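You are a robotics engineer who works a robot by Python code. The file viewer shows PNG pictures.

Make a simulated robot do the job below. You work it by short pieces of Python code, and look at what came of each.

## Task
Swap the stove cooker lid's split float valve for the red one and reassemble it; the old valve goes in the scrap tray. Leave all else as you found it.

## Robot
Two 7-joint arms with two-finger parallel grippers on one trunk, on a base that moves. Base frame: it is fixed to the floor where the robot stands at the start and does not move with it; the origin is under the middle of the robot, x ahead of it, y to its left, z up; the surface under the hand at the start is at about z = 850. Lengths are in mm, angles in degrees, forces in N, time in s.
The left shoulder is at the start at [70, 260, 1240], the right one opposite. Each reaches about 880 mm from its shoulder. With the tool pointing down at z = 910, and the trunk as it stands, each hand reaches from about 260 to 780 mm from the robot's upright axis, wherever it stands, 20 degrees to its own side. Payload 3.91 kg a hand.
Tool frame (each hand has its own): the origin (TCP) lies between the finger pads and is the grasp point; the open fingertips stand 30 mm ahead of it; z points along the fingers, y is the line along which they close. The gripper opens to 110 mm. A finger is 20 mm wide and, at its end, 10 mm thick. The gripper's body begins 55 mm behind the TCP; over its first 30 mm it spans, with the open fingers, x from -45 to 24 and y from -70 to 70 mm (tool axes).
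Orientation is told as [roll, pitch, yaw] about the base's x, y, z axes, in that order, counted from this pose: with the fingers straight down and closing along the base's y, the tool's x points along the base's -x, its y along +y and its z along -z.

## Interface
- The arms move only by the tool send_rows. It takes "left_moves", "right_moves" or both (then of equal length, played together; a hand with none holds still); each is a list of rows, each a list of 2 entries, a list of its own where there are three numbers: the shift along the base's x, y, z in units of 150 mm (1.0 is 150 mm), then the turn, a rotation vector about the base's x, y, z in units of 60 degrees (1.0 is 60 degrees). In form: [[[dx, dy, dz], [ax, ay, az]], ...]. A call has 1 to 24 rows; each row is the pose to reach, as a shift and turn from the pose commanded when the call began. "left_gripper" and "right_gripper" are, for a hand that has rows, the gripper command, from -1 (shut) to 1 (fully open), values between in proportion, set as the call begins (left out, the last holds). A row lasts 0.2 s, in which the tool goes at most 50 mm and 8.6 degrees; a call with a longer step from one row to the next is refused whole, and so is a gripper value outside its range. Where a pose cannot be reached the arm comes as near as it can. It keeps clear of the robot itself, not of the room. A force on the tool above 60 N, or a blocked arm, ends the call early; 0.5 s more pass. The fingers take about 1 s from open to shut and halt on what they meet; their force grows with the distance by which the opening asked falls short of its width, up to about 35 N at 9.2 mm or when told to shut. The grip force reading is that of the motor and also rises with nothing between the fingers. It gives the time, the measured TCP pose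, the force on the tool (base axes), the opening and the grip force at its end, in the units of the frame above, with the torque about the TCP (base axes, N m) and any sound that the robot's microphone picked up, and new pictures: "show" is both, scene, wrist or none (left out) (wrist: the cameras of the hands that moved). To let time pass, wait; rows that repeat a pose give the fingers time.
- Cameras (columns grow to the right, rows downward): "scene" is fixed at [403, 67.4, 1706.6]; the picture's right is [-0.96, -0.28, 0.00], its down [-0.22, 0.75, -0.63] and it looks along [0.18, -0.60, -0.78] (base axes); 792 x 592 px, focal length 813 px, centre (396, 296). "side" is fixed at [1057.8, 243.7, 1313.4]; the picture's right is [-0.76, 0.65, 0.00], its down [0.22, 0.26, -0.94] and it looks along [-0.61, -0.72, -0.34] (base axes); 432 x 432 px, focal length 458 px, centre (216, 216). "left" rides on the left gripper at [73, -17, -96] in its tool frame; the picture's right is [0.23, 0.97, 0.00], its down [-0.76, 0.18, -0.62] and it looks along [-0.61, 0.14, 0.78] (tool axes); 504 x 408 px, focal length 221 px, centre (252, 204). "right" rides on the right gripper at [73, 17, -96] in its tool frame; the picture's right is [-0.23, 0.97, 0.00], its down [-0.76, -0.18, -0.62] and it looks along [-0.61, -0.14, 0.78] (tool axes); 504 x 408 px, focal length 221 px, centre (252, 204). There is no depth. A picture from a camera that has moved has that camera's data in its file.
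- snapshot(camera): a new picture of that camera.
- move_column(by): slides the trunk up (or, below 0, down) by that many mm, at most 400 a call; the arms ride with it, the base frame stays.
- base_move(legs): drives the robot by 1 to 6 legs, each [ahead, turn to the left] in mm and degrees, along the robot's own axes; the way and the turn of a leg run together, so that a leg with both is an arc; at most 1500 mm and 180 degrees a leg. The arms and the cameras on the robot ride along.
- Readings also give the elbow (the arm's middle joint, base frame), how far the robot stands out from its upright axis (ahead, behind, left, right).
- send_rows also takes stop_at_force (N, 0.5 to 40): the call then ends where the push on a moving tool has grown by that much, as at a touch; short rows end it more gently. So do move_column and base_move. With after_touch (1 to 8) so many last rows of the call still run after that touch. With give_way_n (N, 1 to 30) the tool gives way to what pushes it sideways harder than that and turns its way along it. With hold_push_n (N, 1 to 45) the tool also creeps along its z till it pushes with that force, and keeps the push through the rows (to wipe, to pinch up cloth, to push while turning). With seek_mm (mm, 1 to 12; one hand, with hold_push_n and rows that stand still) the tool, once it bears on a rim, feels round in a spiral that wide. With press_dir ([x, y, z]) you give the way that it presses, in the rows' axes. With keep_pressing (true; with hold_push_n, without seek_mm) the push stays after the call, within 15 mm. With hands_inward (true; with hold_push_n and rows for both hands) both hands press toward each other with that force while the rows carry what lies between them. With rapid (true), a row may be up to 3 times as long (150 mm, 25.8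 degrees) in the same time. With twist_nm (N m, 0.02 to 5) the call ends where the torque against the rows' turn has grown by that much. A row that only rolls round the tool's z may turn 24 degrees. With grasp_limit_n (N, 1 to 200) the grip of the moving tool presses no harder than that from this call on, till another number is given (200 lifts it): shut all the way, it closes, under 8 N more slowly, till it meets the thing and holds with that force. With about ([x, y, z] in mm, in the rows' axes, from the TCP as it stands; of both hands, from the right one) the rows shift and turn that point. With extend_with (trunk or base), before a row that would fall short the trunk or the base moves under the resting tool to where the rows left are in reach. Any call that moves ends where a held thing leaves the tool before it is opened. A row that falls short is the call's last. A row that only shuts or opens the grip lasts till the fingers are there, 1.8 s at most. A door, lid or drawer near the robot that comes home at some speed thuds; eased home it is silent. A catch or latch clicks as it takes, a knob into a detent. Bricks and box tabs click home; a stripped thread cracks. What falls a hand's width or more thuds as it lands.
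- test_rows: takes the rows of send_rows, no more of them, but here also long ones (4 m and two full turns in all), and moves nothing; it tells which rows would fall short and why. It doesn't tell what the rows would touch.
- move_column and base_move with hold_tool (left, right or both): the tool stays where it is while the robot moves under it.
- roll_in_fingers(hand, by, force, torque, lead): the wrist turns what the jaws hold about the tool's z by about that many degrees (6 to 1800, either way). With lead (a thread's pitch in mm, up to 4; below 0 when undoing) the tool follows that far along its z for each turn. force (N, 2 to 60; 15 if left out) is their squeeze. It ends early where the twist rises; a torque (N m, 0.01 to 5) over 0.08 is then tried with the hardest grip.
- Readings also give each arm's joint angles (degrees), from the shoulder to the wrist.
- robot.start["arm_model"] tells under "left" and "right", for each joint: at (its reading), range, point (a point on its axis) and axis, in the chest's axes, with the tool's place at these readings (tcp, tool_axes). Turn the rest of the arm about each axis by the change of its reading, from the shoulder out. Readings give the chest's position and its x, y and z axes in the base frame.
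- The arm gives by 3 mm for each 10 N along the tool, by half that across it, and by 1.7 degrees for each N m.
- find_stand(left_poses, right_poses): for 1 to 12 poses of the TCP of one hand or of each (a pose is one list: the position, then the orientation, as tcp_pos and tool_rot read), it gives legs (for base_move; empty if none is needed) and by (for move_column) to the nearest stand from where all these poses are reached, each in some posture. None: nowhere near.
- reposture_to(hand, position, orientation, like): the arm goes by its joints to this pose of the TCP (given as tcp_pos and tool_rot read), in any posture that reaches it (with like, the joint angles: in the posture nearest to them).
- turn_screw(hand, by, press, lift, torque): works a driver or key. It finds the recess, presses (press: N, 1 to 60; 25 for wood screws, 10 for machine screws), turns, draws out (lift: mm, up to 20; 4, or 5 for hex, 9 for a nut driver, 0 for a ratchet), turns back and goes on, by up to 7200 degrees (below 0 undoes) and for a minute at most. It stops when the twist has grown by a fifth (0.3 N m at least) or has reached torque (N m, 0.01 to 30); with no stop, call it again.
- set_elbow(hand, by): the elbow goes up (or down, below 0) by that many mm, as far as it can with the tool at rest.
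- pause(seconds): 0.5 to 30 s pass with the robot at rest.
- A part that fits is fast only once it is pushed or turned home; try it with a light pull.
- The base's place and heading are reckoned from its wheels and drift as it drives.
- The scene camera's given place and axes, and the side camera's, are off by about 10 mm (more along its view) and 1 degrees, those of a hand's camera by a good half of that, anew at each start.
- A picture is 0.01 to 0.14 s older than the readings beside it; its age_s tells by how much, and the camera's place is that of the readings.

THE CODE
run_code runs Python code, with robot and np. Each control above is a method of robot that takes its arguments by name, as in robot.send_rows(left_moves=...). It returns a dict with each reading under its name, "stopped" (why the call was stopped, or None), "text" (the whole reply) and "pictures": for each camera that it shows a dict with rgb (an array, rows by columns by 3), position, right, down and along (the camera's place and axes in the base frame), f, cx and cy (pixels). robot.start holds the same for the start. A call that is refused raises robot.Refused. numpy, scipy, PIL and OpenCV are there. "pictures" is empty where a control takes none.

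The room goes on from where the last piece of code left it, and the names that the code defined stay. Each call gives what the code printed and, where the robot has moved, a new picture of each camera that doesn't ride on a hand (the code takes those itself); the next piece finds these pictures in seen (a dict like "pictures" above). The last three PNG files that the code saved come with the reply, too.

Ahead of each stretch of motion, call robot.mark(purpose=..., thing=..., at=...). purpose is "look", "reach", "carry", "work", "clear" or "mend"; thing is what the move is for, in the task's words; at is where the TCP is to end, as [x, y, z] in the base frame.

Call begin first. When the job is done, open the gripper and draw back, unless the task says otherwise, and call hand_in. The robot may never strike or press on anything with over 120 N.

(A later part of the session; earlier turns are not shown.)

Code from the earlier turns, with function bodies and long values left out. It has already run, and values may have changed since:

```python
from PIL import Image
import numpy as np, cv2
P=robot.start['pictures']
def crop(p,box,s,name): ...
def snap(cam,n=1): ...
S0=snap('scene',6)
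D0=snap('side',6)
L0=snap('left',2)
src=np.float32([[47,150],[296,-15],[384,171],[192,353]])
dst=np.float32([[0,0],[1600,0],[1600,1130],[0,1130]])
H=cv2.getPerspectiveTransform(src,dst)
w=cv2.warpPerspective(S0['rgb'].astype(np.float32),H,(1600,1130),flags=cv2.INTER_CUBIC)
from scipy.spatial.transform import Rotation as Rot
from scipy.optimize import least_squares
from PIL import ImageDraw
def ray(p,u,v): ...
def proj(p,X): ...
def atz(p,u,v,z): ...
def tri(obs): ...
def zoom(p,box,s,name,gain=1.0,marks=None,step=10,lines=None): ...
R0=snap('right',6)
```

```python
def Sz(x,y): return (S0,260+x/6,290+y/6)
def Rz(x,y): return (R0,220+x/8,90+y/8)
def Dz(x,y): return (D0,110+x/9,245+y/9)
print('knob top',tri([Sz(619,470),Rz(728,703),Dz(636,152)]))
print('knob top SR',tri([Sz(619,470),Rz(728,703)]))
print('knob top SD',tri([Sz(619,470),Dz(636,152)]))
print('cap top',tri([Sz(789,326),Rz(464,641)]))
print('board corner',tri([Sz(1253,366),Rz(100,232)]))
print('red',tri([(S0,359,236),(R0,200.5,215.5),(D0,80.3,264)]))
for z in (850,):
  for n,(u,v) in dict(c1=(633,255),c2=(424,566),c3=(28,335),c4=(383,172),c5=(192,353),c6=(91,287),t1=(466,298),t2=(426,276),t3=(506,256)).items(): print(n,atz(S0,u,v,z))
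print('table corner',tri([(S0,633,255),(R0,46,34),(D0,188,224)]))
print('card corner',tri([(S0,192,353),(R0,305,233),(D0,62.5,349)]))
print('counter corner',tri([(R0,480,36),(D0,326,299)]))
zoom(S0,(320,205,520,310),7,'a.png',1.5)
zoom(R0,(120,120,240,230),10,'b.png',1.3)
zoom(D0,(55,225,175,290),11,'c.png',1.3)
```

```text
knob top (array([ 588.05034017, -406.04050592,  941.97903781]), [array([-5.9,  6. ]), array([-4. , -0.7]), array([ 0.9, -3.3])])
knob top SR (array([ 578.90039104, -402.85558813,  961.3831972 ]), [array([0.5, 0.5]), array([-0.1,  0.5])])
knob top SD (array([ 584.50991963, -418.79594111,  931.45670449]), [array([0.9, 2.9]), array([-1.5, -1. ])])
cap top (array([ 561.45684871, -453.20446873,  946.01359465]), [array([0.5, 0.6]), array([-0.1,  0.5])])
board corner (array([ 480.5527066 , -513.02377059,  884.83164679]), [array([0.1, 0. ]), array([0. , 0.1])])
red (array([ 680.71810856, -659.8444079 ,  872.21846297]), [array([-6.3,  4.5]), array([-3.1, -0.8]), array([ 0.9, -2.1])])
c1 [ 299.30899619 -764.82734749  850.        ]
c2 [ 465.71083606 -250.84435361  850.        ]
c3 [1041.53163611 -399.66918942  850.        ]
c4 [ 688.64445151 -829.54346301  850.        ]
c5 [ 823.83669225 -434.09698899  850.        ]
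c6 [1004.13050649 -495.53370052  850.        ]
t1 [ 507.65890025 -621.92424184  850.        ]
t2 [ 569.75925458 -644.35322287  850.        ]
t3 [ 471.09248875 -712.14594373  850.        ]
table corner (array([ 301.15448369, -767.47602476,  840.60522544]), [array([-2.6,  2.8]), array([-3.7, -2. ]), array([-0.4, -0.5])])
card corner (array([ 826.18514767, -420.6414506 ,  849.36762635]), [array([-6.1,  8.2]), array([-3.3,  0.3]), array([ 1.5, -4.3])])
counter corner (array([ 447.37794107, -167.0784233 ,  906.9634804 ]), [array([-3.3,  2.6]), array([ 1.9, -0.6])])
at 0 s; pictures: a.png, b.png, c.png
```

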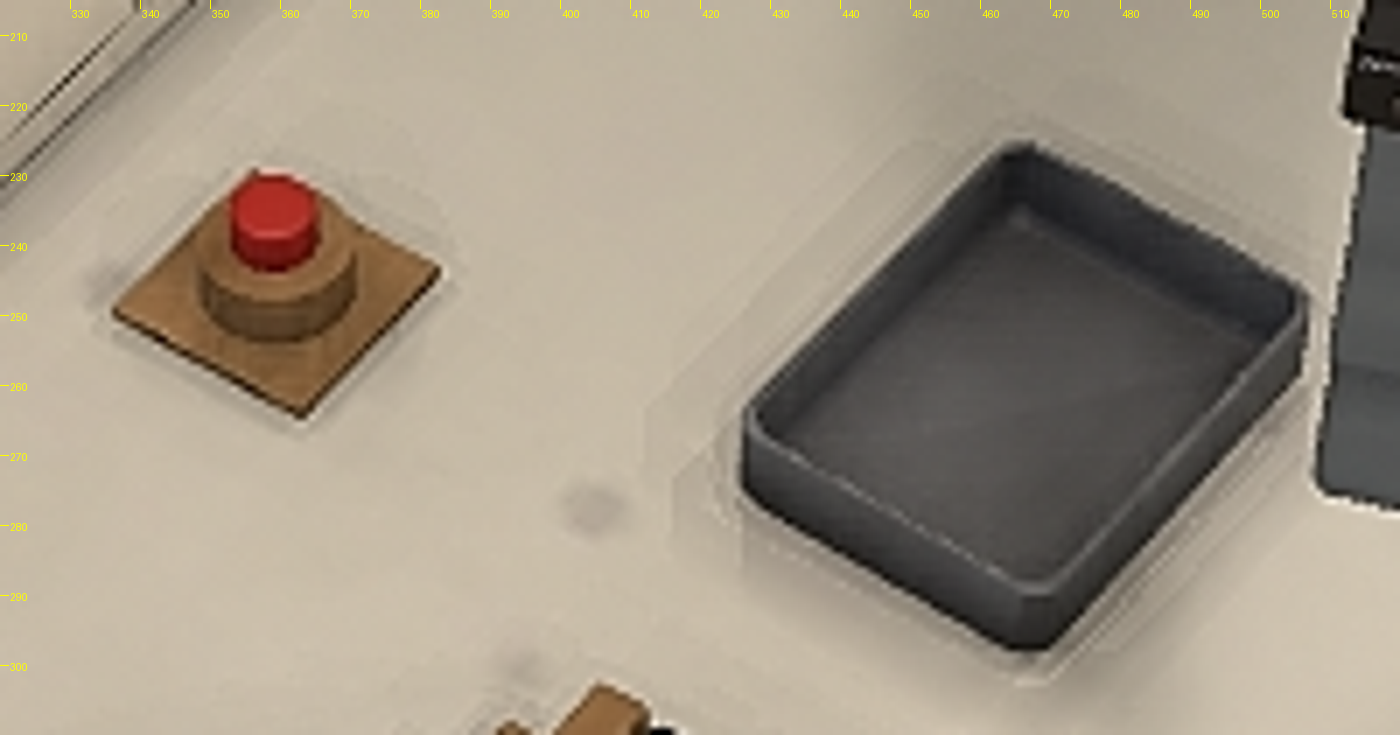

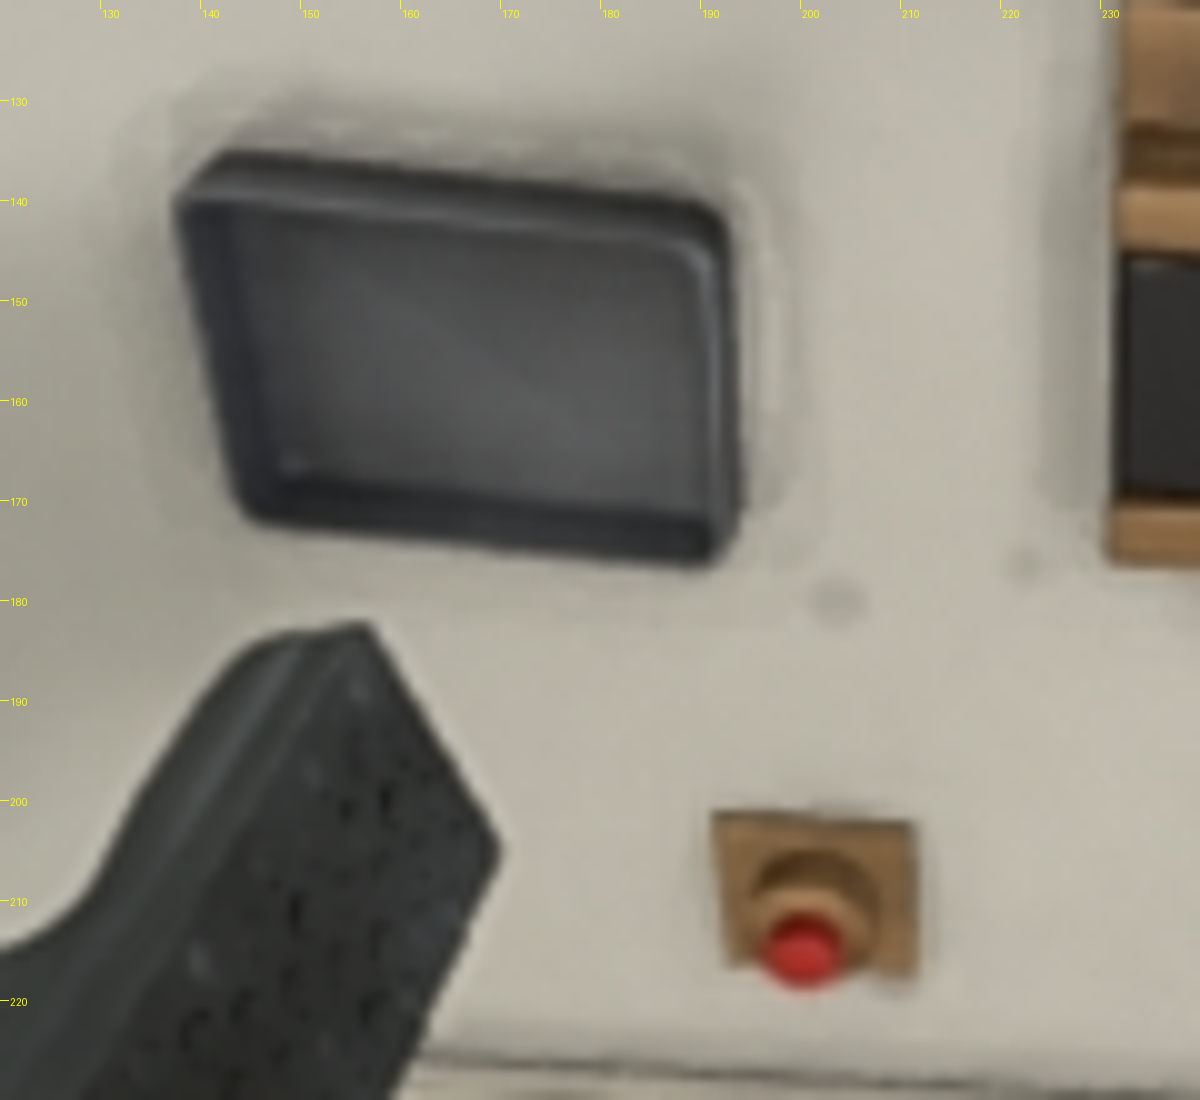

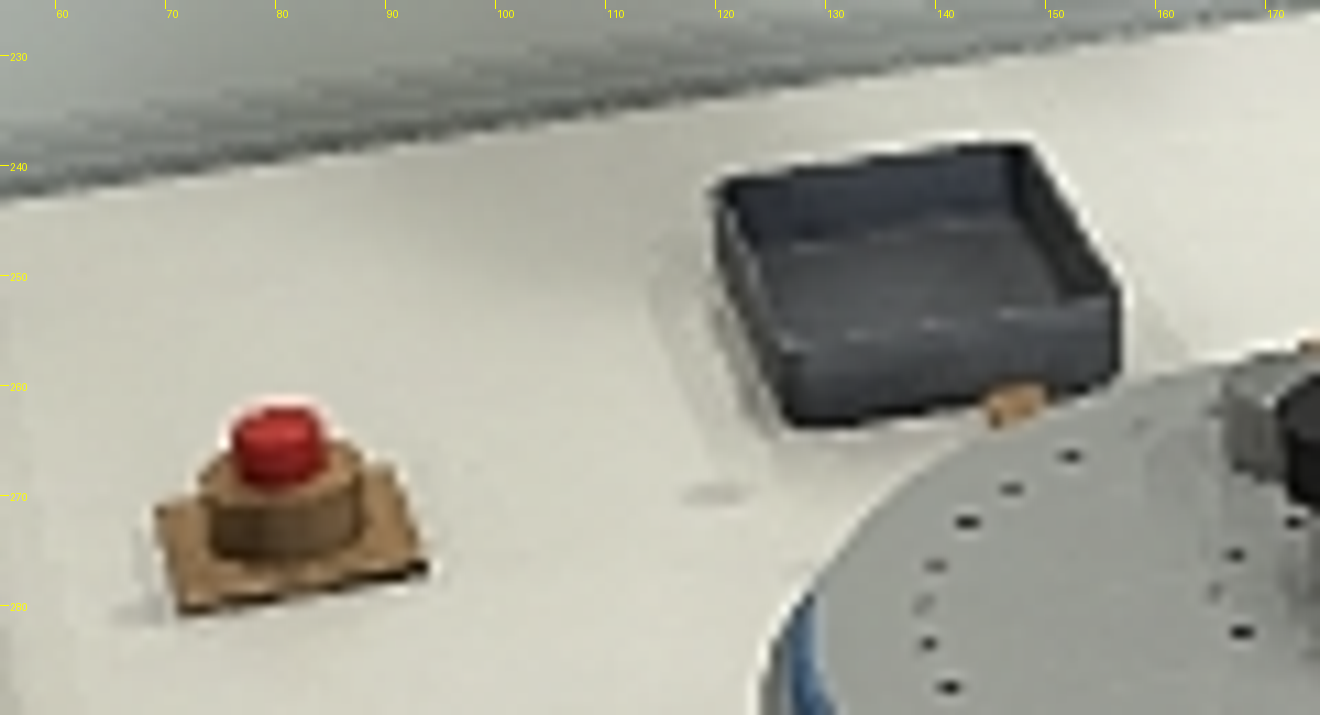

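```python
from scipy import ndimage as ndi
def gray(p): return np.asarray(p['rgb'],float).mean(2)
def refine_dark(p,u,v,r=2.5,it=3):
    g=gray(p)
    for _ in range(it):
        i0,j0=int(np.floor(v)),int(np.floor(u)); R=int(np.ceil(r))+2
        if i0-R<0 or j0-R<0 or i0+R+1>g.shape[0] or j0+R+1>g.shape[1]: return None
        sub=g[i0-R:i0+R+1,j0-R:j0+R+1]
        yy,xx=np.mgrid[i0-R:i0+R+1,j0-R:j0+R+1]+0.5
        d=np.hypot(xx-u,yy-v)
        bg=np.median(sub[(d>r)&(d<r+2)])
        w=np.clip(bg-sub-0.06*bg,0,None)*(d<=r)
        if w.sum()<8: return None
        u,v=(w*xx).sum()/w.sum(),(w*yy).sum()/w.sum()
    return u,v
so=[(891,311),(827,274),(757,248),(681,234),(604,233),(527,243),(454,265),(386,300),(327,344),(277,397),(239,457),(215,523),(207,591),(215,661),(239,728),(279,790),(334,843),(401,887),(477,918),(560,935),(647,937),(731,923),(811,896),(883,856),(943,804),(990,745),(1022,679),(1037,610),(1037,541),(1021,474),(990,412),(946,357)]
sop=np.array([refine_dark(S0,260+x/6,290+y/6) for x,y in so])
W=np.array([atz(S0,u,v,912) for u,v in sop]); c=W.mean(0); print(c,np.linalg.norm(W-c,axis=1).round(1)); print(np.degrees(np.arctan2(*(W-c)[:,1::-1].T)).round(1))
si=[(744,483),(777,544),(770,612),(723,669),(648,699),(566,692),(501,652),(470,589),(480,521)]
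sip=np.array([refine_dark(S0,260+x/6,290+y/6) for x,y in si])
W=np.array([atz(S0,u,v,912) for u,v in sip]); print(np.linalg.norm(W-c,axis=1).round(1)); print(np.degrees(np.arctan2(*(W-c)[:,1::-1].T)).round(1))
ro=[(1009,381),(962,335),(902,300),(831,279),(755,273),(675,282),(597,305),(526,343),(464,391),(414,446),(377,507),(354,569),(346,631),(352,689),(370,743),(400,789),(437,828),(484,860),(536,882),(593,895),(654,899),(715,894),(778,878),(837,855),(895,821),(946,781)]
rop=np.array([refine_dark(R0,220+x/8,90+y/8,2) for x,y in ro])
W=np.array([atz(R0,u,v,912) for u,v in rop])
f=least_squares(lambda q:np.hypot(W[:,0]-q[0],W[:,1]-q[1])-q[2],[580,-400,80]);print(f.x);c2=np.r_[f.x[:2],912]
print(np.degrees(np.arctan2(*(W-c2)[:,1::-1].T)).round(1))
do=[(381,193),(333,219),(296,247),(271,283),(261,314),(264,346),(281,382),(314,416),(361,443),(423,463),(493,481),(571,489),(653,489),(733,481),(807,463),(876,439),(932,411),(974,382),(1004,346),(1017,310),(1016,277),(999,247),(973,217),(933,193),(886,166),(828,152),(767,139)]
dop=np.array([(110+x/9,245+y/9) for x,y in do])
W=np.array([atz(D0,u,v,912) for u,v in dop])
f=least_squares(lambda q:np.hypot(W[:,0]-q[0],W[:,1]-q[1])-q[2],[580,-400,80]);print(f.x);c2=np.r_[f.x[:2],912]
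print(np.degrees(np.arctan2(*(W-c2)[:,1::-1].T)).round(1))
zoom(S0,(480,150,580,290),8,'a.png',2)
zoom(D0,(175,40,275,160),9,'b.png',1.6)
zoom(L0,(0,20,130,180),7,'c.png',1.2)
```

```text
[ 583.41854666 -413.54979317  912.        ] [79.9 80.  80.1 80.3 80.3 80.2 80.4 80.3 80.1 80.1 80.1 80.  80.  79.9
 79.9 79.9 79.9 80.  80.2 80.2 80.2 80.2 80.2 80.2 80.2 80.1 80.1 80.
 79.9 79.9 79.9 79.9]
[-114.2 -103.   -91.7  -80.5  -69.2  -58.   -46.9  -35.7  -24.4  -13.2
   -2.     9.3   20.5   31.9   43.2   54.4   65.8   77.1   88.3   99.6
  110.8  122.   133.2  144.4  155.6  166.8  178.  -170.6 -159.4 -148.2
 -136.9 -125.6]
[30.  30.  30.1 30.1 30.1 30.  29.9 29.9 30. ]
[-123.6 -153.7  176.   146.4  116.4   86.4   56.4   26.3   -3.9]
[ 588.67557367 -400.08329222   80.28773471]
[ 122.5  133.7  145.   156.3  167.5  178.9 -169.8 -158.5 -147.1 -135.8
 -124.5 -113.3 -101.9  -91.   -79.5  -68.4  -57.1  -45.9  -34.8  -23.5
  -12.1   -1.    10.3   21.6   33.    44.1]
[ 602.22393778 -389.06229067   79.38385679]
[ -79.6  -68.2  -57.4  -45.1  -34.9  -24.5  -12.6   -0.7   10.2   21.2
   32.7   43.8   55.1   66.2   77.5   89.3  100.7  111.3  123.3  135.
  145.9  156.4  167.7  178.4 -169.2 -158.4 -147.2]
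at 0 s; pictures: a.png, b.png, c.png
```

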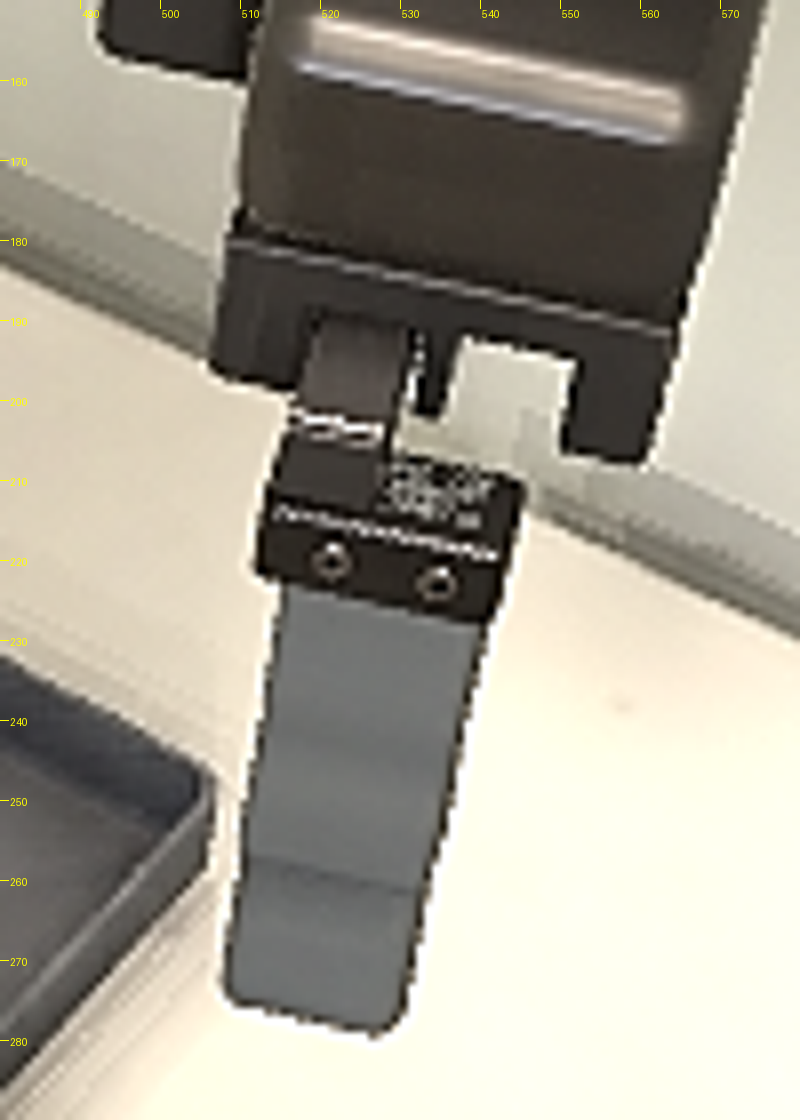

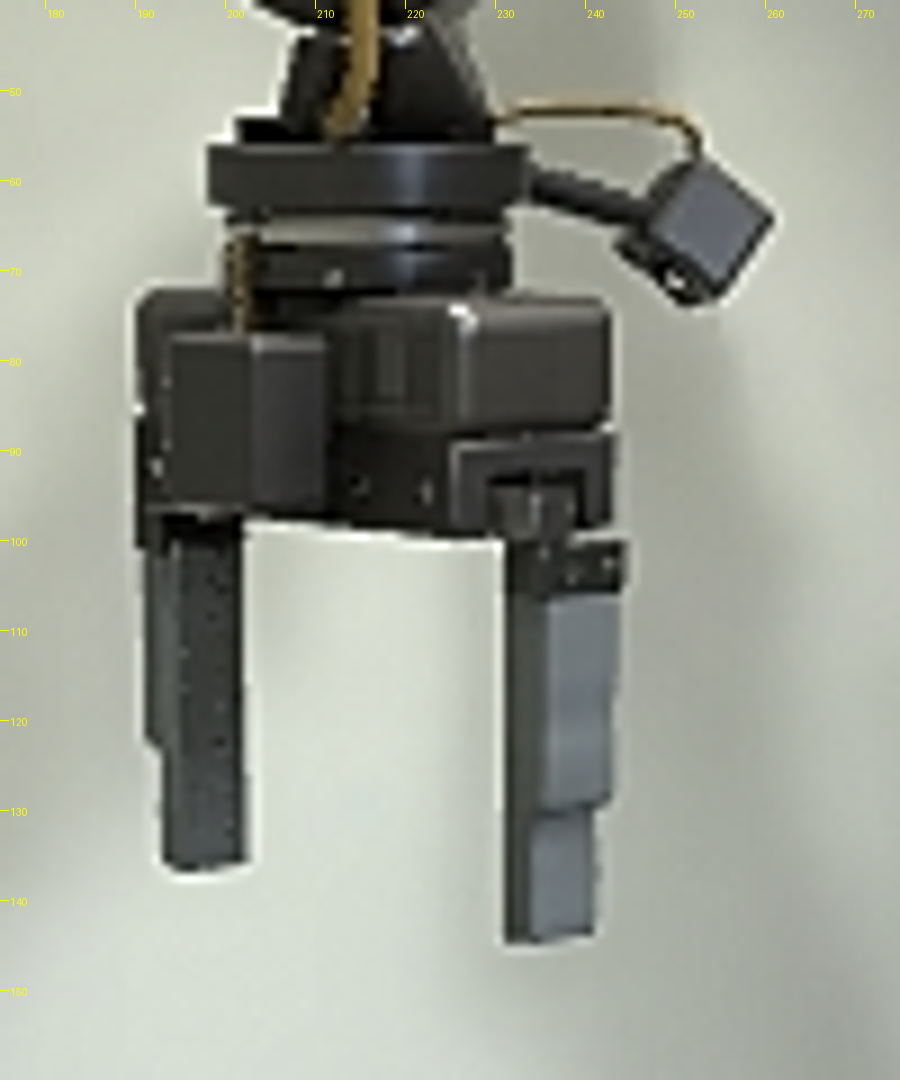

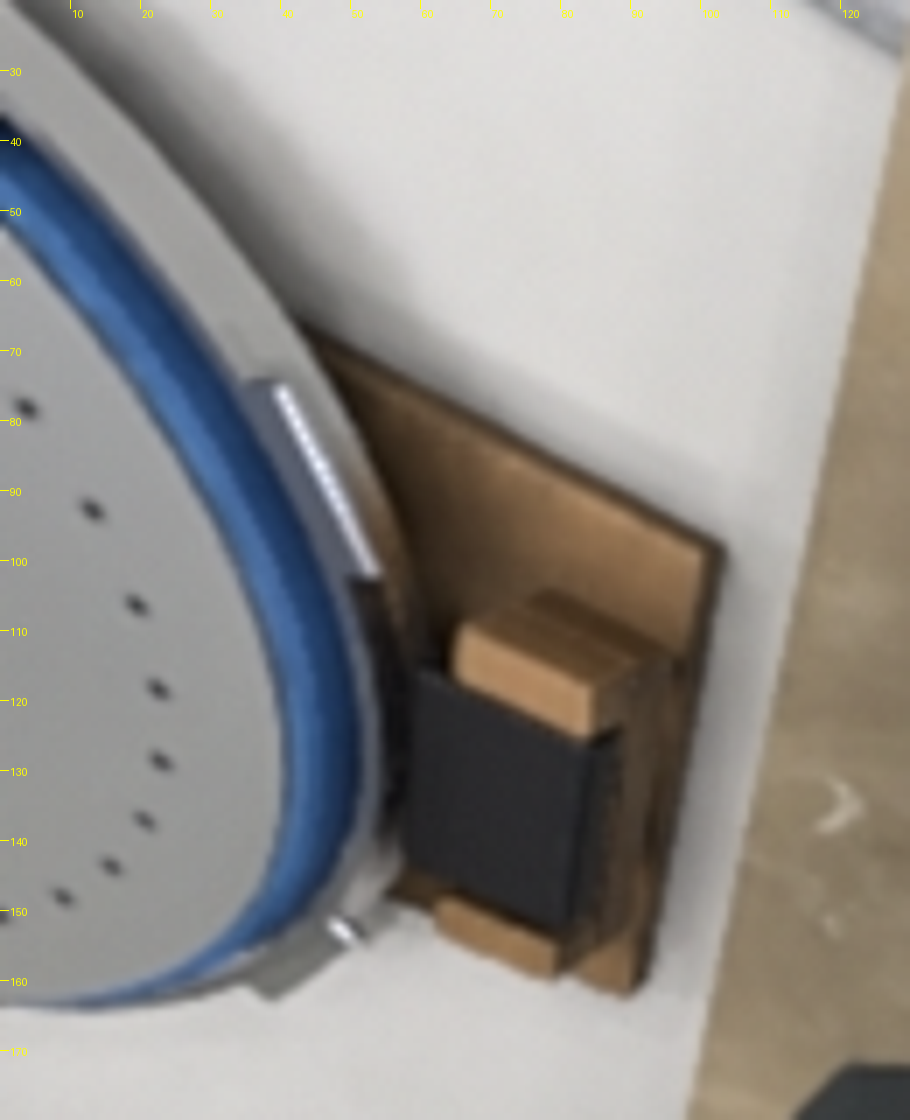

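```python
R_HOME=np.array([[-1,0,0],[0,1,0],[0,0,-1.]])
def toolR(rot): return Rot.from_euler('xyz',rot,degrees=True).as_matrix()@R_HOME
st=robot.start
def tpose(r,h): return np.array(r[h+'_tcp_pos'],float),toolR(r[h+'_tool_rot'])
for h,p in (('right',R0),('left',L0)):
    t,R=tpose(st,h)
    print(h,R.T@(p['position']-t),R.T@p['right'],R.T@p['down'],R.T@p['along'])
    for sx in (-10,10):
        for sy in (-55,55):
            X=t+R@[sx,sy,30]; print(sx,sy,proj(p,X).round(1),proj(S0,X).round(1),proj(D0,X).round(1))
t,R=tpose(st,'right')
for sx in (-10,10):
    X=t+R@[sx,65,30];print(proj(S0,X).round(1),proj(D0,X).round(1))
zoom(R0,(120,160,190,230),14,'a.png',2)
zoom(R0,(325,130,395,200),14,'b.png',2)
zoom(D0,(325,140,432,270),9,'c.png',1.6)
```

```text
right [ 72.37178994  16.22633725 -96.5       ] [-2.28799429e-01  9.73502153e-01 -1.00000000e-04] [-0.7613887  -0.17902915 -0.6232    ] [-0.60675229 -0.1424592   0.7821    ]
-10 -55 [181.7 199.3] [518.4 197.3] [197.7 136.7]
-10 55 [339.4 168.4] [495.3 279. ] [232.6 144. ]
10 -55 [169. 176.] [538.5 201.3] [204.9 135.6]
10 55 [339.7 139.4] [517.1 283.8] [240.  142.8]
left [ 71.6        -18.26787302 -96.16826304] [ 0.227       0.97389799 -0.00199977] [-0.7617      0.17621187 -0.6236085 ] [-0.607       0.14316463  0.78175132]
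-10 -55 [167.5 168.4] [279.  636.6] [349.3 229.6]
-10 55 [325.4 199. ] [216.8 804.6] [427.9 255. ]
10 -55 [167.3 139.3] [304.6 644.6] [357.6 226.2]
10 55 [338.3 175.5] [245.1 814.8] [435.6 250.6]
[493.  287.2] [236.1 144.8]
[514.9 292. ] [243.5 143.5]
at 0 s; pictures: a.png, b.png, c.png
```

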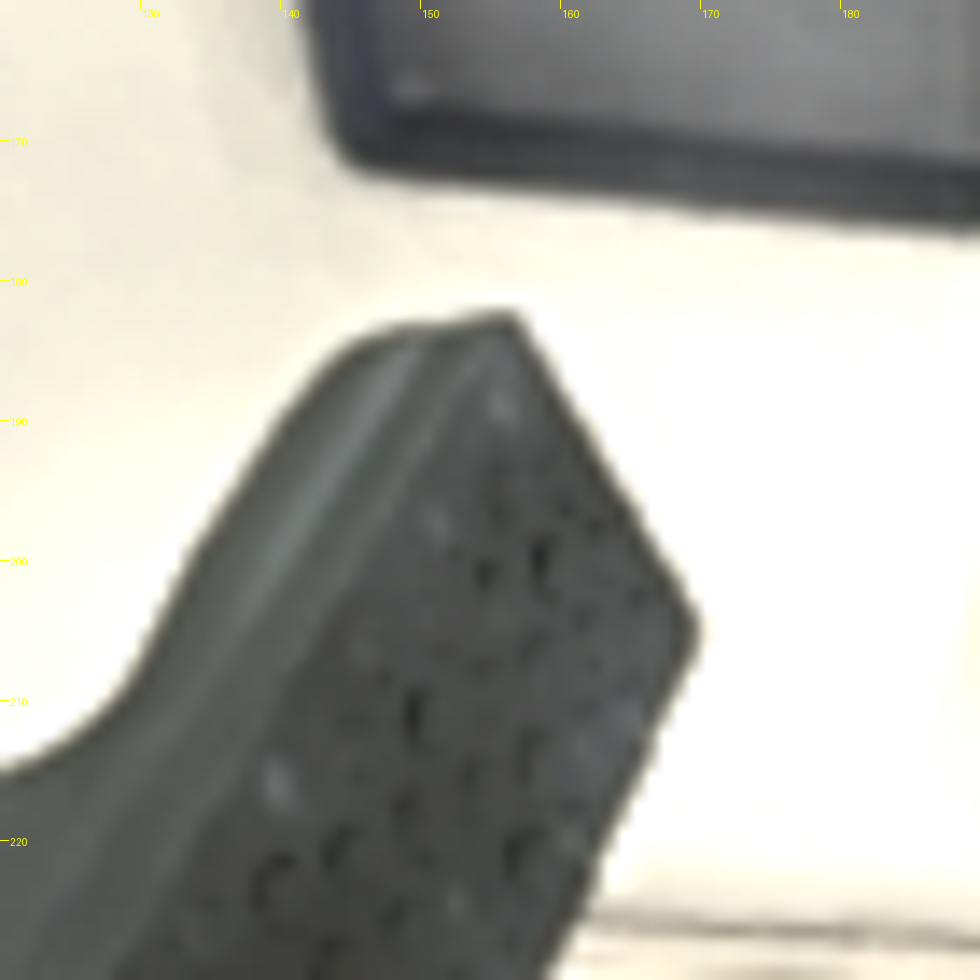

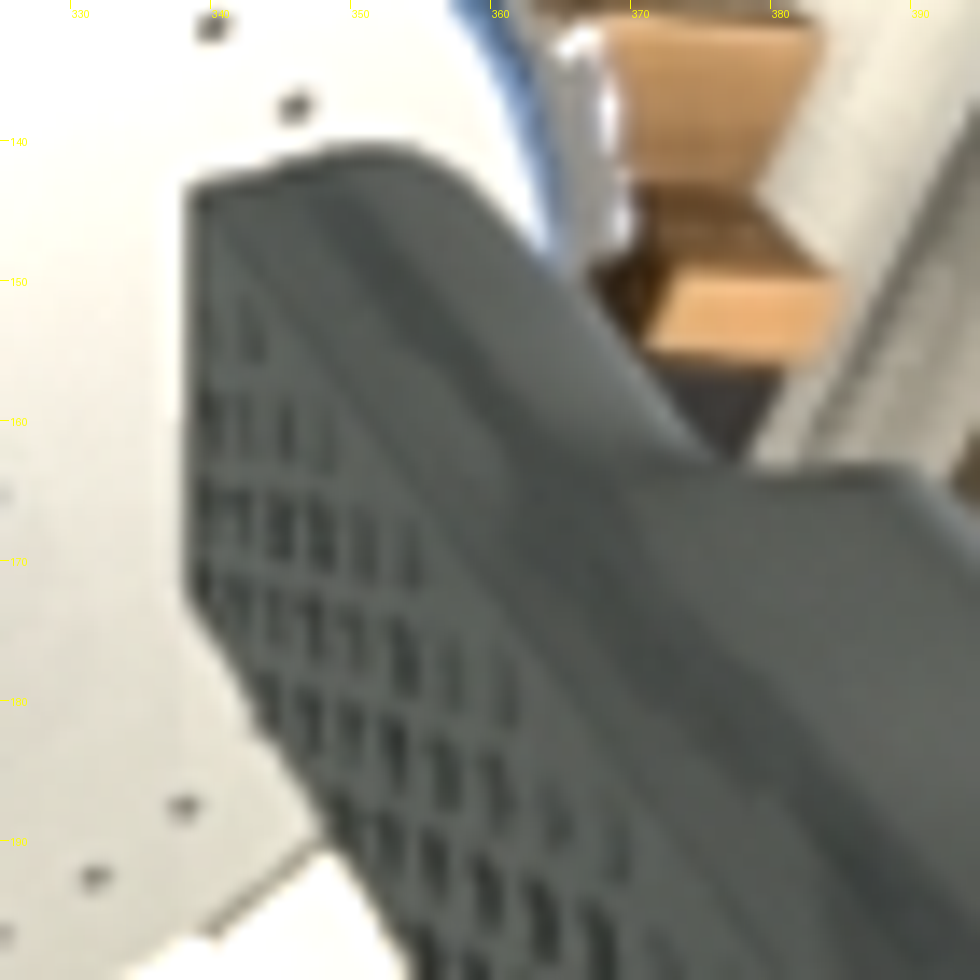

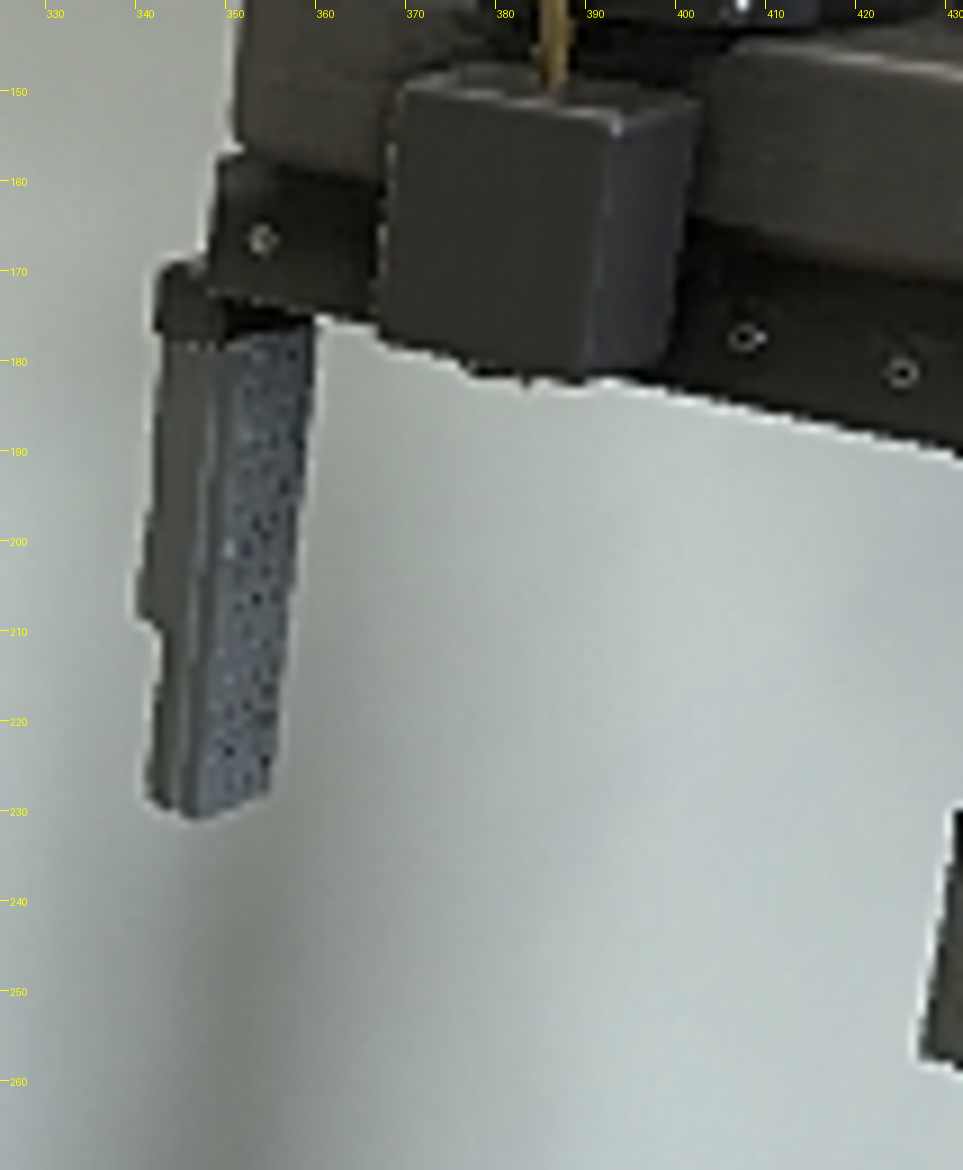

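```python
def corr(p,q):
    # q: 3 shift (camera axes, mm), 3 rotation (camera axes, deg)
    C=np.stack([p['right'],p['down'],p['along']],1)
    u,s,vt=np.linalg.svd(C);C=u@vt
    C2=C@Rot.from_rotvec(np.radians(q[3:6])).as_matrix()
    o=dict(p);o['position']=p['position']+C@q[:3];o['right'],o['down'],o['along']=C2.T
    return o
def holes(pl,k,inner=False):
    k=np.asarray(k,float)
    a=np.radians(pl[3]+k*(30 if inner else 11.25)); r=30 if inner else 80
    return np.stack([pl[0]+r*np.cos(a),pl[1]+r*np.sin(a),pl[2]+0*a],-1)
# index 0 = towards cap
kS=np.arange(32); kR=np.arange(26)+21; kD=np.arange(27)+3
Wi=np.array([atz(S0,u,v,912) for u,v in sip])
tR,RR=tpose(st,'right'); tL,RL=tpose(st,'left')
fingR=[((-10,-55,30),(170.2,205)),((10,-55,30),(156.8,182.2)),((-10,55,30),(338.2,172.5)),((10,55,30),(338.2,143.2))]
pts={'knob':[('S',260+619/6,290+470/6),('R',220+728/8,90+703/8),('D',110+636/9,245+152/9)],
 'cap':[('S',260+789/6,290+326/6),('R',220+464/8,90+641/8)],
 'red':[('S',320+274/7,205+207/7),('R',200.4,215.7),('D',55+278/11,225+425/11)],
 'rb1':[('S',320+303/7,205+412/7),('R',211.6,202.2),('D',55+428/11,225+562/11)],
 'rb2':[('S',320+441/7,205+267/7),('R',191.2,201.2)],
 'rb3':[('S',320+112/7,205+310/7),('R',211.6,217.8),('D',55+179/11,225+605/11)],
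 'board':[('S',260+1253/6,290+366/6),('R',220+100/8,90+232/8)],
 'spot':[('S',320+593/7,205+509/7),('R',203.7,180.1),('D',55+714/11,225+493/11)],
 'tcorner':[('S',633,255),('R',46,34),('D',188,224)],
}
names=list(pts)
def unpack(x): return dict(S=corr(S0,x[0:6]),D=corr(D0,x[6:12]),R=corr(R0,x[12:18])),x[18:23],x[23:].reshape(-1,3)
def res(x):
    C,pl,X=unpack(x); r=[]
    r+=[(proj(C['S'],holes(pl,kS))-sop).ravel()/0.2,(proj(C['R'],holes(pl,kR))-rop).ravel()/0.2,(proj(C['D'],holes(pl,kD))-dop).ravel()/0.4]
    r+=[(proj(C['S'],holes(np.r_[pl[:3],pl[4]],-np.arange(9),True))-sip).ravel()/0.2]
    for a,uv in fingR: r+=[(proj(C['R'],tR+RR@a)-uv)/0.6]
    r+=[(proj(C['S'],tR+RR@[0,65,30])-[518.8,277.6])/1.5]
    r+=[(proj(C['D'],tR+RR@[-10,55,30])-[231.2,144.8])/0.7,(proj(C['D'],tR+RR@[10,-55,30])-[202.4,135.6])/0.7]
    r+=[(proj(C['D'],tL+RL@[-10,-55,30])-[346.3,231.2])/0.7,(proj(C['D'],tL+RL@[10,-55,30])-[355,228])/0.7,(proj(C['D'],tL+RL@[-10,55,30])-[427,257.6])/0.7]
    for n,Xi in zip(names,X):
        for c,u,v in pts[n]: r+=[(proj(C[c],Xi)-[u,v])/(1.5 if n=='tcorner' else 0.5)]
    r+=[x[0:6]/[8,8,14,1,1,1],x[6:12]/[8,8,14,1,1,1],x[12:18]/[4,4,8,.6,.6,.6]]
    return np.concatenate(r)
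X0=np.array([tri([(dict(S=S0,D=D0,R=R0)[c],u,v) for c,u,v in pts[n]])[0] for n in names])
x0=np.r_[np.zeros(18),585,-405,912,-114,-123.6,X0.ravel()]
f=least_squares(res,x0,loss='soft_l1');print(f.cost,len(f.fun));x=f.x
np.set_printoptions(suppress=True,precision=2,linewidth=160)
print(x[:18].reshape(3,6));C,pl,X=unpack(x);print(pl)
for n,Xi in zip(names,X):print(n,Xi)
print(np.sqrt(np.diag(np.linalg.inv(f.jac.T@f.jac)))[:23])
print(f.fun[170:])
```

```text
21.778889186260812 274
[[-9.82  7.55 -5.02 -0.34 -0.3  -0.82]
 [ 7.24 -4.9   4.27 -0.27 -0.24 -0.  ]
 [ 3.94 -5.65  8.25 -0.56  0.14  0.08]]
[ 592.25 -396.43  907.15 -113.42 -122.79]
knob [ 592.25 -396.53  940.63]
cap [ 575.42 -449.24  922.96]
red [ 684.9  -646.54  874.46]
rb1 [ 669.45 -616.77  850.42]
rb2 [ 655.08 -661.9   850.86]
rb3 [ 715.17 -631.76  850.39]
board [ 492.4  -512.27  858.53]
spot [ 607.96 -613.01  847.13]
tcorner [ 313.1  -747.93  847.73]
[2.12 1.52 0.92 0.09 0.14 0.15 3.11 2.   1.74 0.14 0.2  0.14 0.49 0.44 0.51 0.13 0.16 0.16 0.57 0.71 0.71 0.19 0.25]
[-0.06  0.08  0.08  0.14  0.   -0.35 -0.2   0.26 -0.05  0.07  0.11  0.05 -0.22  0.29 -0.02 -0.12 -0.22  0.11  2.11  0.48  0.34 -1.6  -0.86  1.14 -0.28 -0.55
 -0.08  0.33 -0.37 -1.18  1.46 -0.37  0.98 -0.15  0.64 -0.55 -1.85 -0.43  0.31  0.04  0.07  0.56  0.06  0.3   0.3   0.42 -0.19  0.95  0.01  0.54 -0.59  0.9
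  0.09 -0.02 -0.05  0.48 -0.6   0.63  0.12 -0.09  0.08  0.27 -0.21  0.44 -0.04 -0.4   0.45 -0.81 -0.09 -0.02  0.53  0.45 -0.11  1.46  0.09  0.16 -0.03  0.16
 -0.12 -0.07 -0.2   0.51 -0.3   0.08 -0.19 -0.33 -1.23  0.94 -0.36 -0.34 -0.3  -0.82  0.9  -0.61  0.3  -0.27 -0.24 -0.    0.99 -1.41  1.03 -0.93  0.23  0.13]
at 0 s; pictures: none, as the robot has not moved
```

```python
Sc,Dc,Rc=C['S'],C['D'],C['R']
def circ(c,r,z,n=48): 
    a=np.linspace(0,2*np.pi,n,endpoint=False);return np.stack([c[0]+r*np.cos(a),c[1]+r*np.sin(a),z+0*a],1)
cen=pl[:2].copy()
M=np.vstack([circ(cen,18.5,940.6),circ(cen,18.5,926),circ(cen,14,907.2),circ(X[1],12,923),circ(X[1],12,907.2),circ(cen,100,907.2,120),circ(X[2],8.5,874.5),circ(X[2],8.5,865),circ(X[2],15,865)])
zoom(Sc,(325,325,415,405),12,'a.png',1.6,proj(Sc,M))
zoom(Dc,(155,248,205,290),20,'b.png',1.3,proj(Dc,M))
zoom(Sc,(330,220,390,270),14,'c.png',1.5,proj(Sc,M))
for n,(u,v) in dict(c1=(633,255),c2=(424,566),c3=(28,335),c4=(383,172),c5=(192,353),c6=(91,287),t1=(466,298),t2=(426,276),t3=(506,256)).items(): print(n,atz(Sc,u,v,847.5))
print('tray rim',[atz(Sc,320+u/7,205+v/7,870) for u,v in [(745,413),(1020,140),(1310,297),(1035,595)]])
print('counter corner',tri([(Rc,480,36),(Dc,326,299)]))
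print('handle',tri([(Sc,619,374),(Rc,135,3)]))
rp=[[592,-396,955,0,0,-18],[685,-647,895,0,0,-18],[530,-660,890,0,0,-18],[609,-344,915,0,0,-18]]
print(robot.find_stand(right_poses=rp))
print(robot.find_stand(right_poses=rp,left_poses=[[592,-396,940,0,0,-18],[592,-396,1000,0,0,-18],[620,-120,1000,0,0,-18]]))
```

```text
c1 [ 312.84 -749.73  847.5 ]
c2 [ 471.66 -234.67  847.5 ]
c3 [1046.26 -372.9   847.5 ]
c4 [ 701.52 -805.91  847.5 ]
c5 [ 830.81 -410.96  847.5 ]
c6 [1010.31 -468.68  847.5 ]
t1 [ 518.7  -603.53  847.5 ]
t2 [ 580.87 -624.61  847.5 ]
t3 [ 483.51 -693.9   847.5 ]
tray rim [array([ 581.69, -626.84,  870.  ]), array([ 548.68, -713.84,  870.  ]), array([ 483.49, -689.62,  870.  ]), array([ 516.82, -599.54,  870.  ])]
counter corner (array([ 448.06, -167.65,  907.87]), [array([ 0.4, -0.3]), array([-0.2,  0.1])])
handle (array([ 287.27, -660.49,  684.46]), [array([-1.4, -0.2]), array([-0.7, -1.4])])
{'stopped': None, 'text': 'legs: [[0.0, -26.6], [167.7, 0.0], [0.0, 26.6]]\nby: -200.0', 'legs': [[0.0, -26.6], [167.7, 0.0], [0.0, 26.6]], 'by': -200.0, 'pictures': {}}
{'stopped': None, 'text': 'legs: None\nby: None', 'legs': None, 'by': None, 'pictures': {}}
at 0 s; pictures: scene, side, a.png, b.png, c.png
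```

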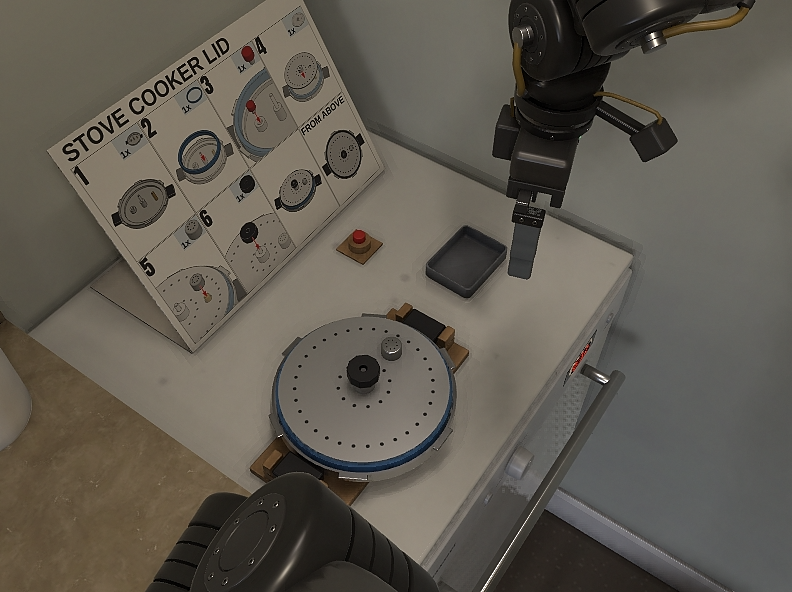

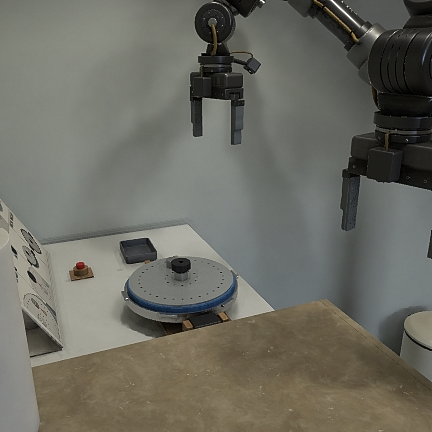

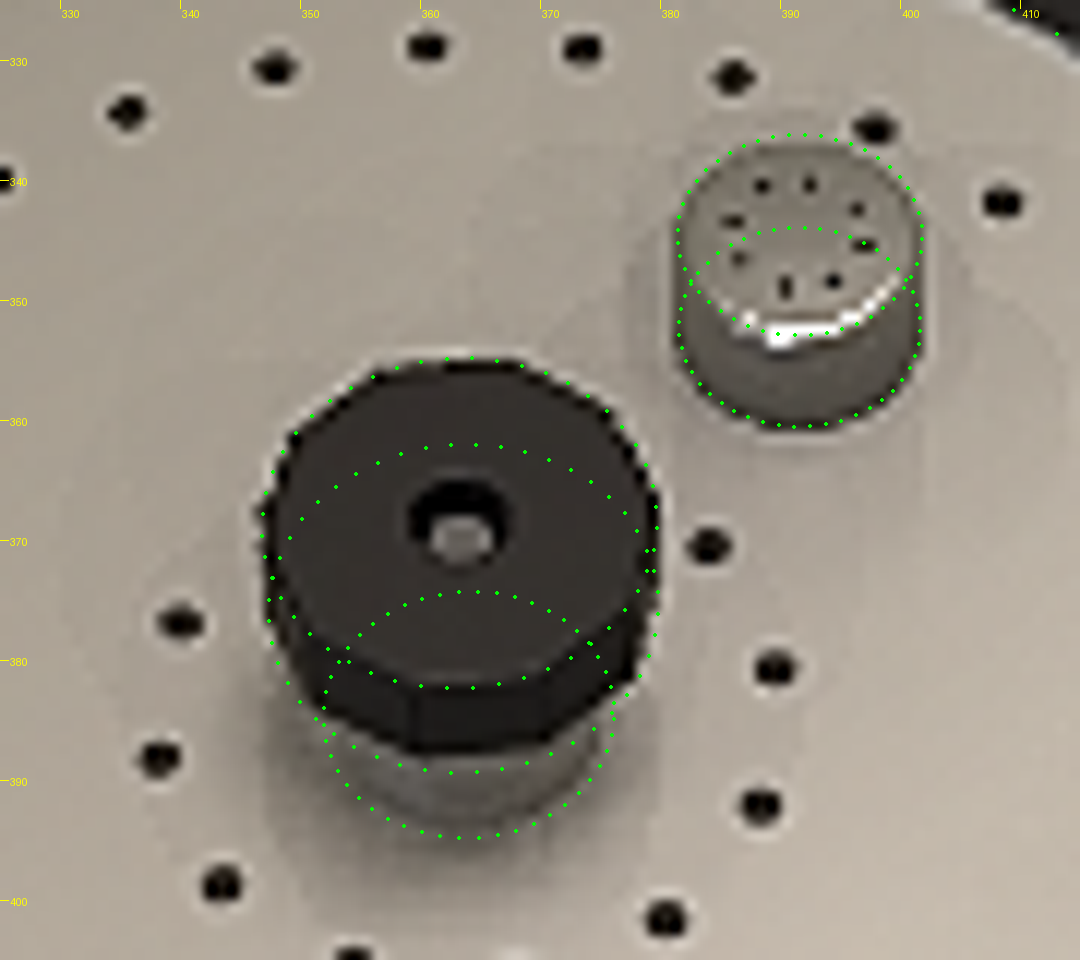

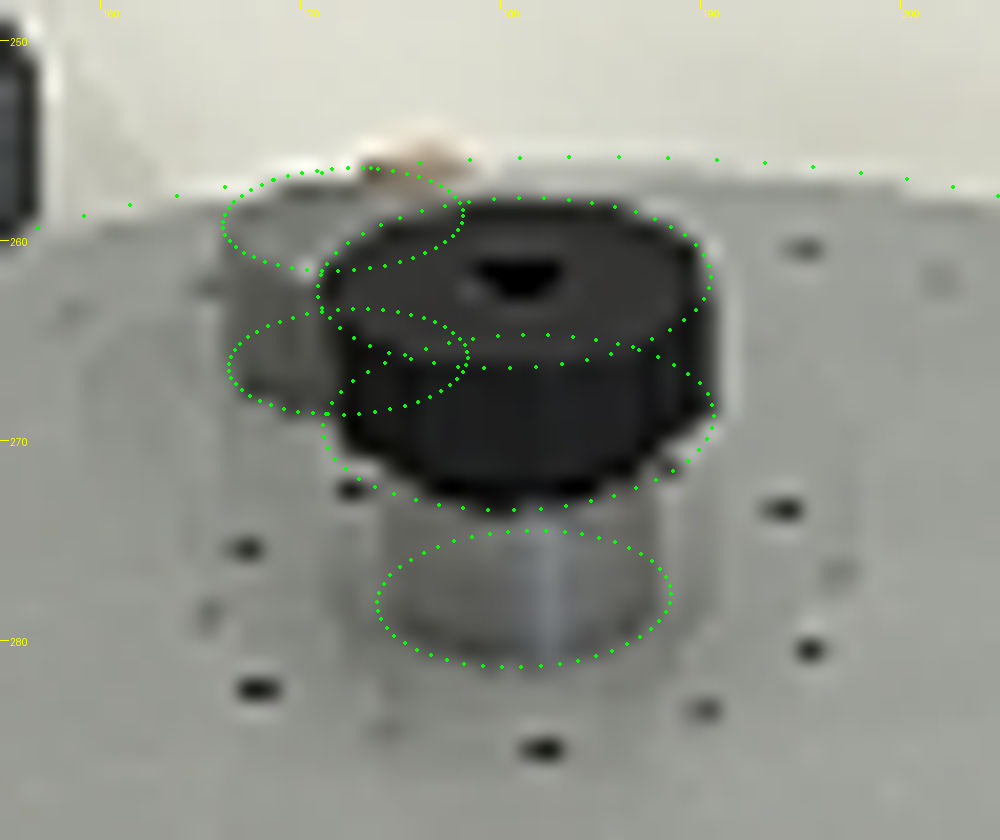

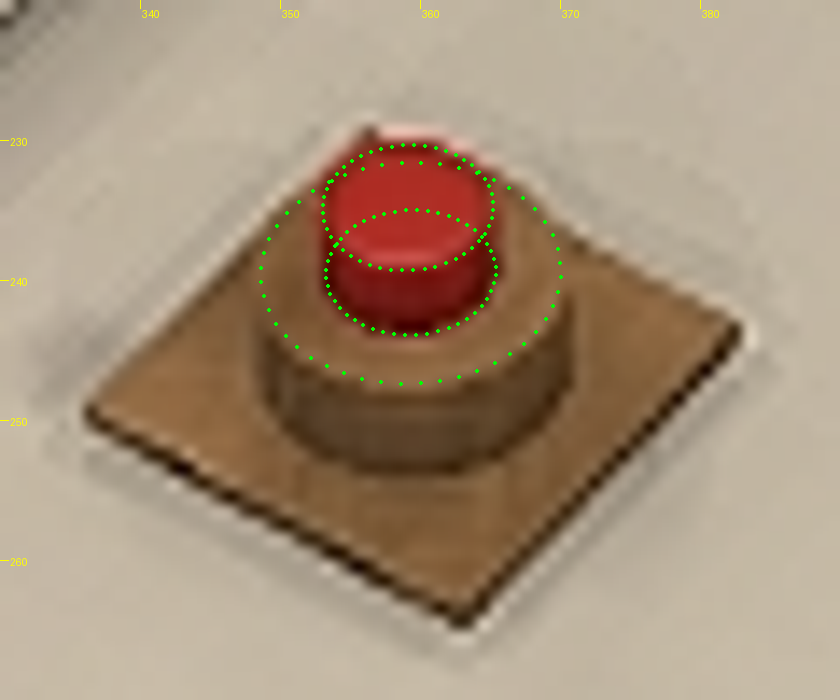

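```python
AM=robot.start['arm_model']
def fk(h,q):
    m=AM[h];T=np.eye(4);P=[]
    for i in range(7):
        p=np.array(m['point'][i]);ax=np.array(m['axis'][i]);ax=ax/np.linalg.norm(ax)
        P.append((T@np.r_[p,1])[:3])
        Rm=Rot.from_rotvec(ax*np.radians(q[i]-m['at'][i])).as_matrix();A=np.eye(4);A[:3,:3]=Rm;A[:3,3]=p-Rm@p;T=T@A
    return (T@np.r_[m['tcp'],1])[:3],T[:3,:3]@np.array(m['tool_axes']).T,np.array(P)
def ik(h,pos,rot,base=(0,0,0),cz=1241,q0=None):
    Rb=Rot.from_euler('z',base[2],degrees=True).as_matrix()
    p=Rb.T@(np.array(pos,float)-[base[0],base[1],cz]);Rt=Rb.T@toolR(rot)
    q0=np.array(AM[h]['at'] if q0 is None else q0,float);rg=np.array(AM[h]['range'])
    def r(q):
        a,b,_=fk(h,q);return np.r_[a-p,300*Rot.from_matrix(b@Rt.T).as_rotvec(),0.01*(q-q0)]
    f=least_squares(r,np.clip(q0,rg[:,0]+1.1,rg[:,1]-1.1),bounds=(rg[:,0]+1,rg[:,1]-1))
    el=Rb@fk(h,f.x)[2][3]+[base[0],base[1],cz]
    return np.linalg.norm(f.fun[:6]).round(1),f.x.round(0),el.round(0)
for base in [(0,0,0),(100,0,0),(130,0,0),(98,17,20),(118,16,15)]:
    print(base)
    for n,p in dict(knob=[592,-396,958],red=[685,-647,897],redup=[685,-647,960],tray=[530,-660,890],old=[609,-344,915],park=[640,-100,945]).items():
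        print('  ',n,*ik('right',p,[0,0,-18],base))
for uv in [(300,200),(228,277),(472,290),(135,0),(95,200),(503,255)]: print(uv,atz(L0,*uv,908))
for uv in [(10,445),(33,405),(0,318),(250,497)]: print(uv,atz(Sc,*uv,908))
print(robot.test_rows(right_moves=[[[(685-441.5)/150,(-647+469)/150,(897-1174.4)/150],[0,0,-0.3]]])['text'])
```

```text
(0, 0, 0)
   knob 13.4 [-65. 146.  32.  86. -47.  23. 158.] [ 374. -458. 1354.]
   red 122.0 [-65. 145.  -4.  65. -10.  36. 157.] [ 361. -481. 1343.]
   redup 90.9 [-65. 146.  -5.  57. -10.  45. 157.] [ 366. -474. 1345.]
   tray 34.6 [-65. 135.  -4.  71. -14.  34. 146.] [ 326. -527. 1326.]
   old 59.6 [-65. 146.  31.  93. -40.  16. 165.] [ 374. -458. 1354.]
   park 187.3 [-65. 146.  51. 103. -44.  12. 171.] [ 375. -451. 1362.]
(100, 0, 0)
   knob 0.0 [-58. 139.  29. 107. -47.  12. 166.] [ 435. -497. 1374.]
   red 58.7 [-65. 140.  -4.  69. -12.  35. 151.] [ 444. -506. 1335.]
   redup 24.1 [-65. 143.  -8.  61. -10.  47. 153.] [ 454. -491. 1340.]
   tray 0.0 [-61. 119.  12.  79. -40.  22. 126.] [ 349. -589. 1304.]
   old 10.0 [-65. 146.  30. 105. -41.  10. 171.] [ 473. -459. 1353.]
   park 162.0 [-65. 146.  50. 110. -45.  12. 171.] [ 475. -452. 1362.]
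(130, 0, 0)
   knob 0.0 [-56. 137.  27. 114. -47.   8. 168.] [ 451. -509. 1378.]
   red 40.8 [-65. 138.  -4.  70. -13.  35. 149.] [ 467. -514. 1332.]
   redup 5.2 [-65. 142.  -8.  62. -11.  47. 151.] [ 479. -498. 1338.]
   tray 0.0 [-56. 114.   9.  84. -42.  18. 124.] [ 350. -602. 1307.]
   old 12.2 [-65. 143.  31. 110. -43.   6. 171.] [ 492. -477. 1348.]
   park 159.8 [-65. 146.  50. 112. -44.  11. 171.] [ 505. -452. 1361.]
(98, 17, 20)
   knob 0.0 [-16. 109. -10. 119. -58.   4. 159.] [ 433. -521. 1345.]
   red 0.0 [-65. 111.  -3.  52. -28.  43. 130.] [ 501. -489. 1270.]
   redup 0.0 [-50. 111.  -6.  53. -46.  43. 118.] [ 489. -494. 1304.]
   tray 0.0 [-10. 109. -63.  82. -18.  26. 129.] [ 406. -538. 1334.]
   old 0.0 [-45. 113.  11. 118. -51.  -1. 167.] [ 492. -485. 1328.]
   park 106.6 [-65. 135.  43. 105. -55.  16. 171.] [ 588. -352. 1339.]
(118, 16, 15)
   knob 0.0 [-32. 111.   7. 120. -58.   3. 161.] [ 441. -530. 1345.]
   red 0.3 [-65. 119. -10.  59. -16.  42. 141.] [ 508. -494. 1289.]
   redup 0.0 [-53. 115.   1.  58. -46.  40. 120.] [ 485. -509. 1313.]
   tray 0.0 [-14. 108. -49.  85. -27.  22. 125.] [ 389. -560. 1331.]
   old 0.0 [-52. 120.  17. 119. -48.  -1. 170.] [ 505. -483. 1340.]
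   park 116.9 [-65. 142.  43. 105. -52.  18. 171.] [ 590. -351. 1352.]
(300, 200) [662.87  87.58 908.  ]
(228, 277) [918.58   3.88 908.  ]
(472, 290) [835.11 614.83 908.  ]
(135, 0) [ 461.   -165.38  908.  ]
(95, 200) [ 742.93 -256.25  908.  ]
(503, 255) [704.34 564.22 908.  ]
(10, 445) [ 936.2 -206.1  908. ]
(33, 405) [ 940.71 -257.7   908.  ]
(0, 318) [1048.61 -353.16  908.  ]
(250, 497) [ 661.58 -228.46  908.  ]
right hand would fall short: row 1 (row 1: joint 1, 2 at its end (1 is at the shoulder); short by 136.0 mm and 6.0 degrees; no clear posture reaches the last pose from here; it does with the base 200.0 mm ahead and 0.0 to the left; with extend_with the robot looks for a place from which the rows are in reach)
at 0 s; pictures: scene, side
```

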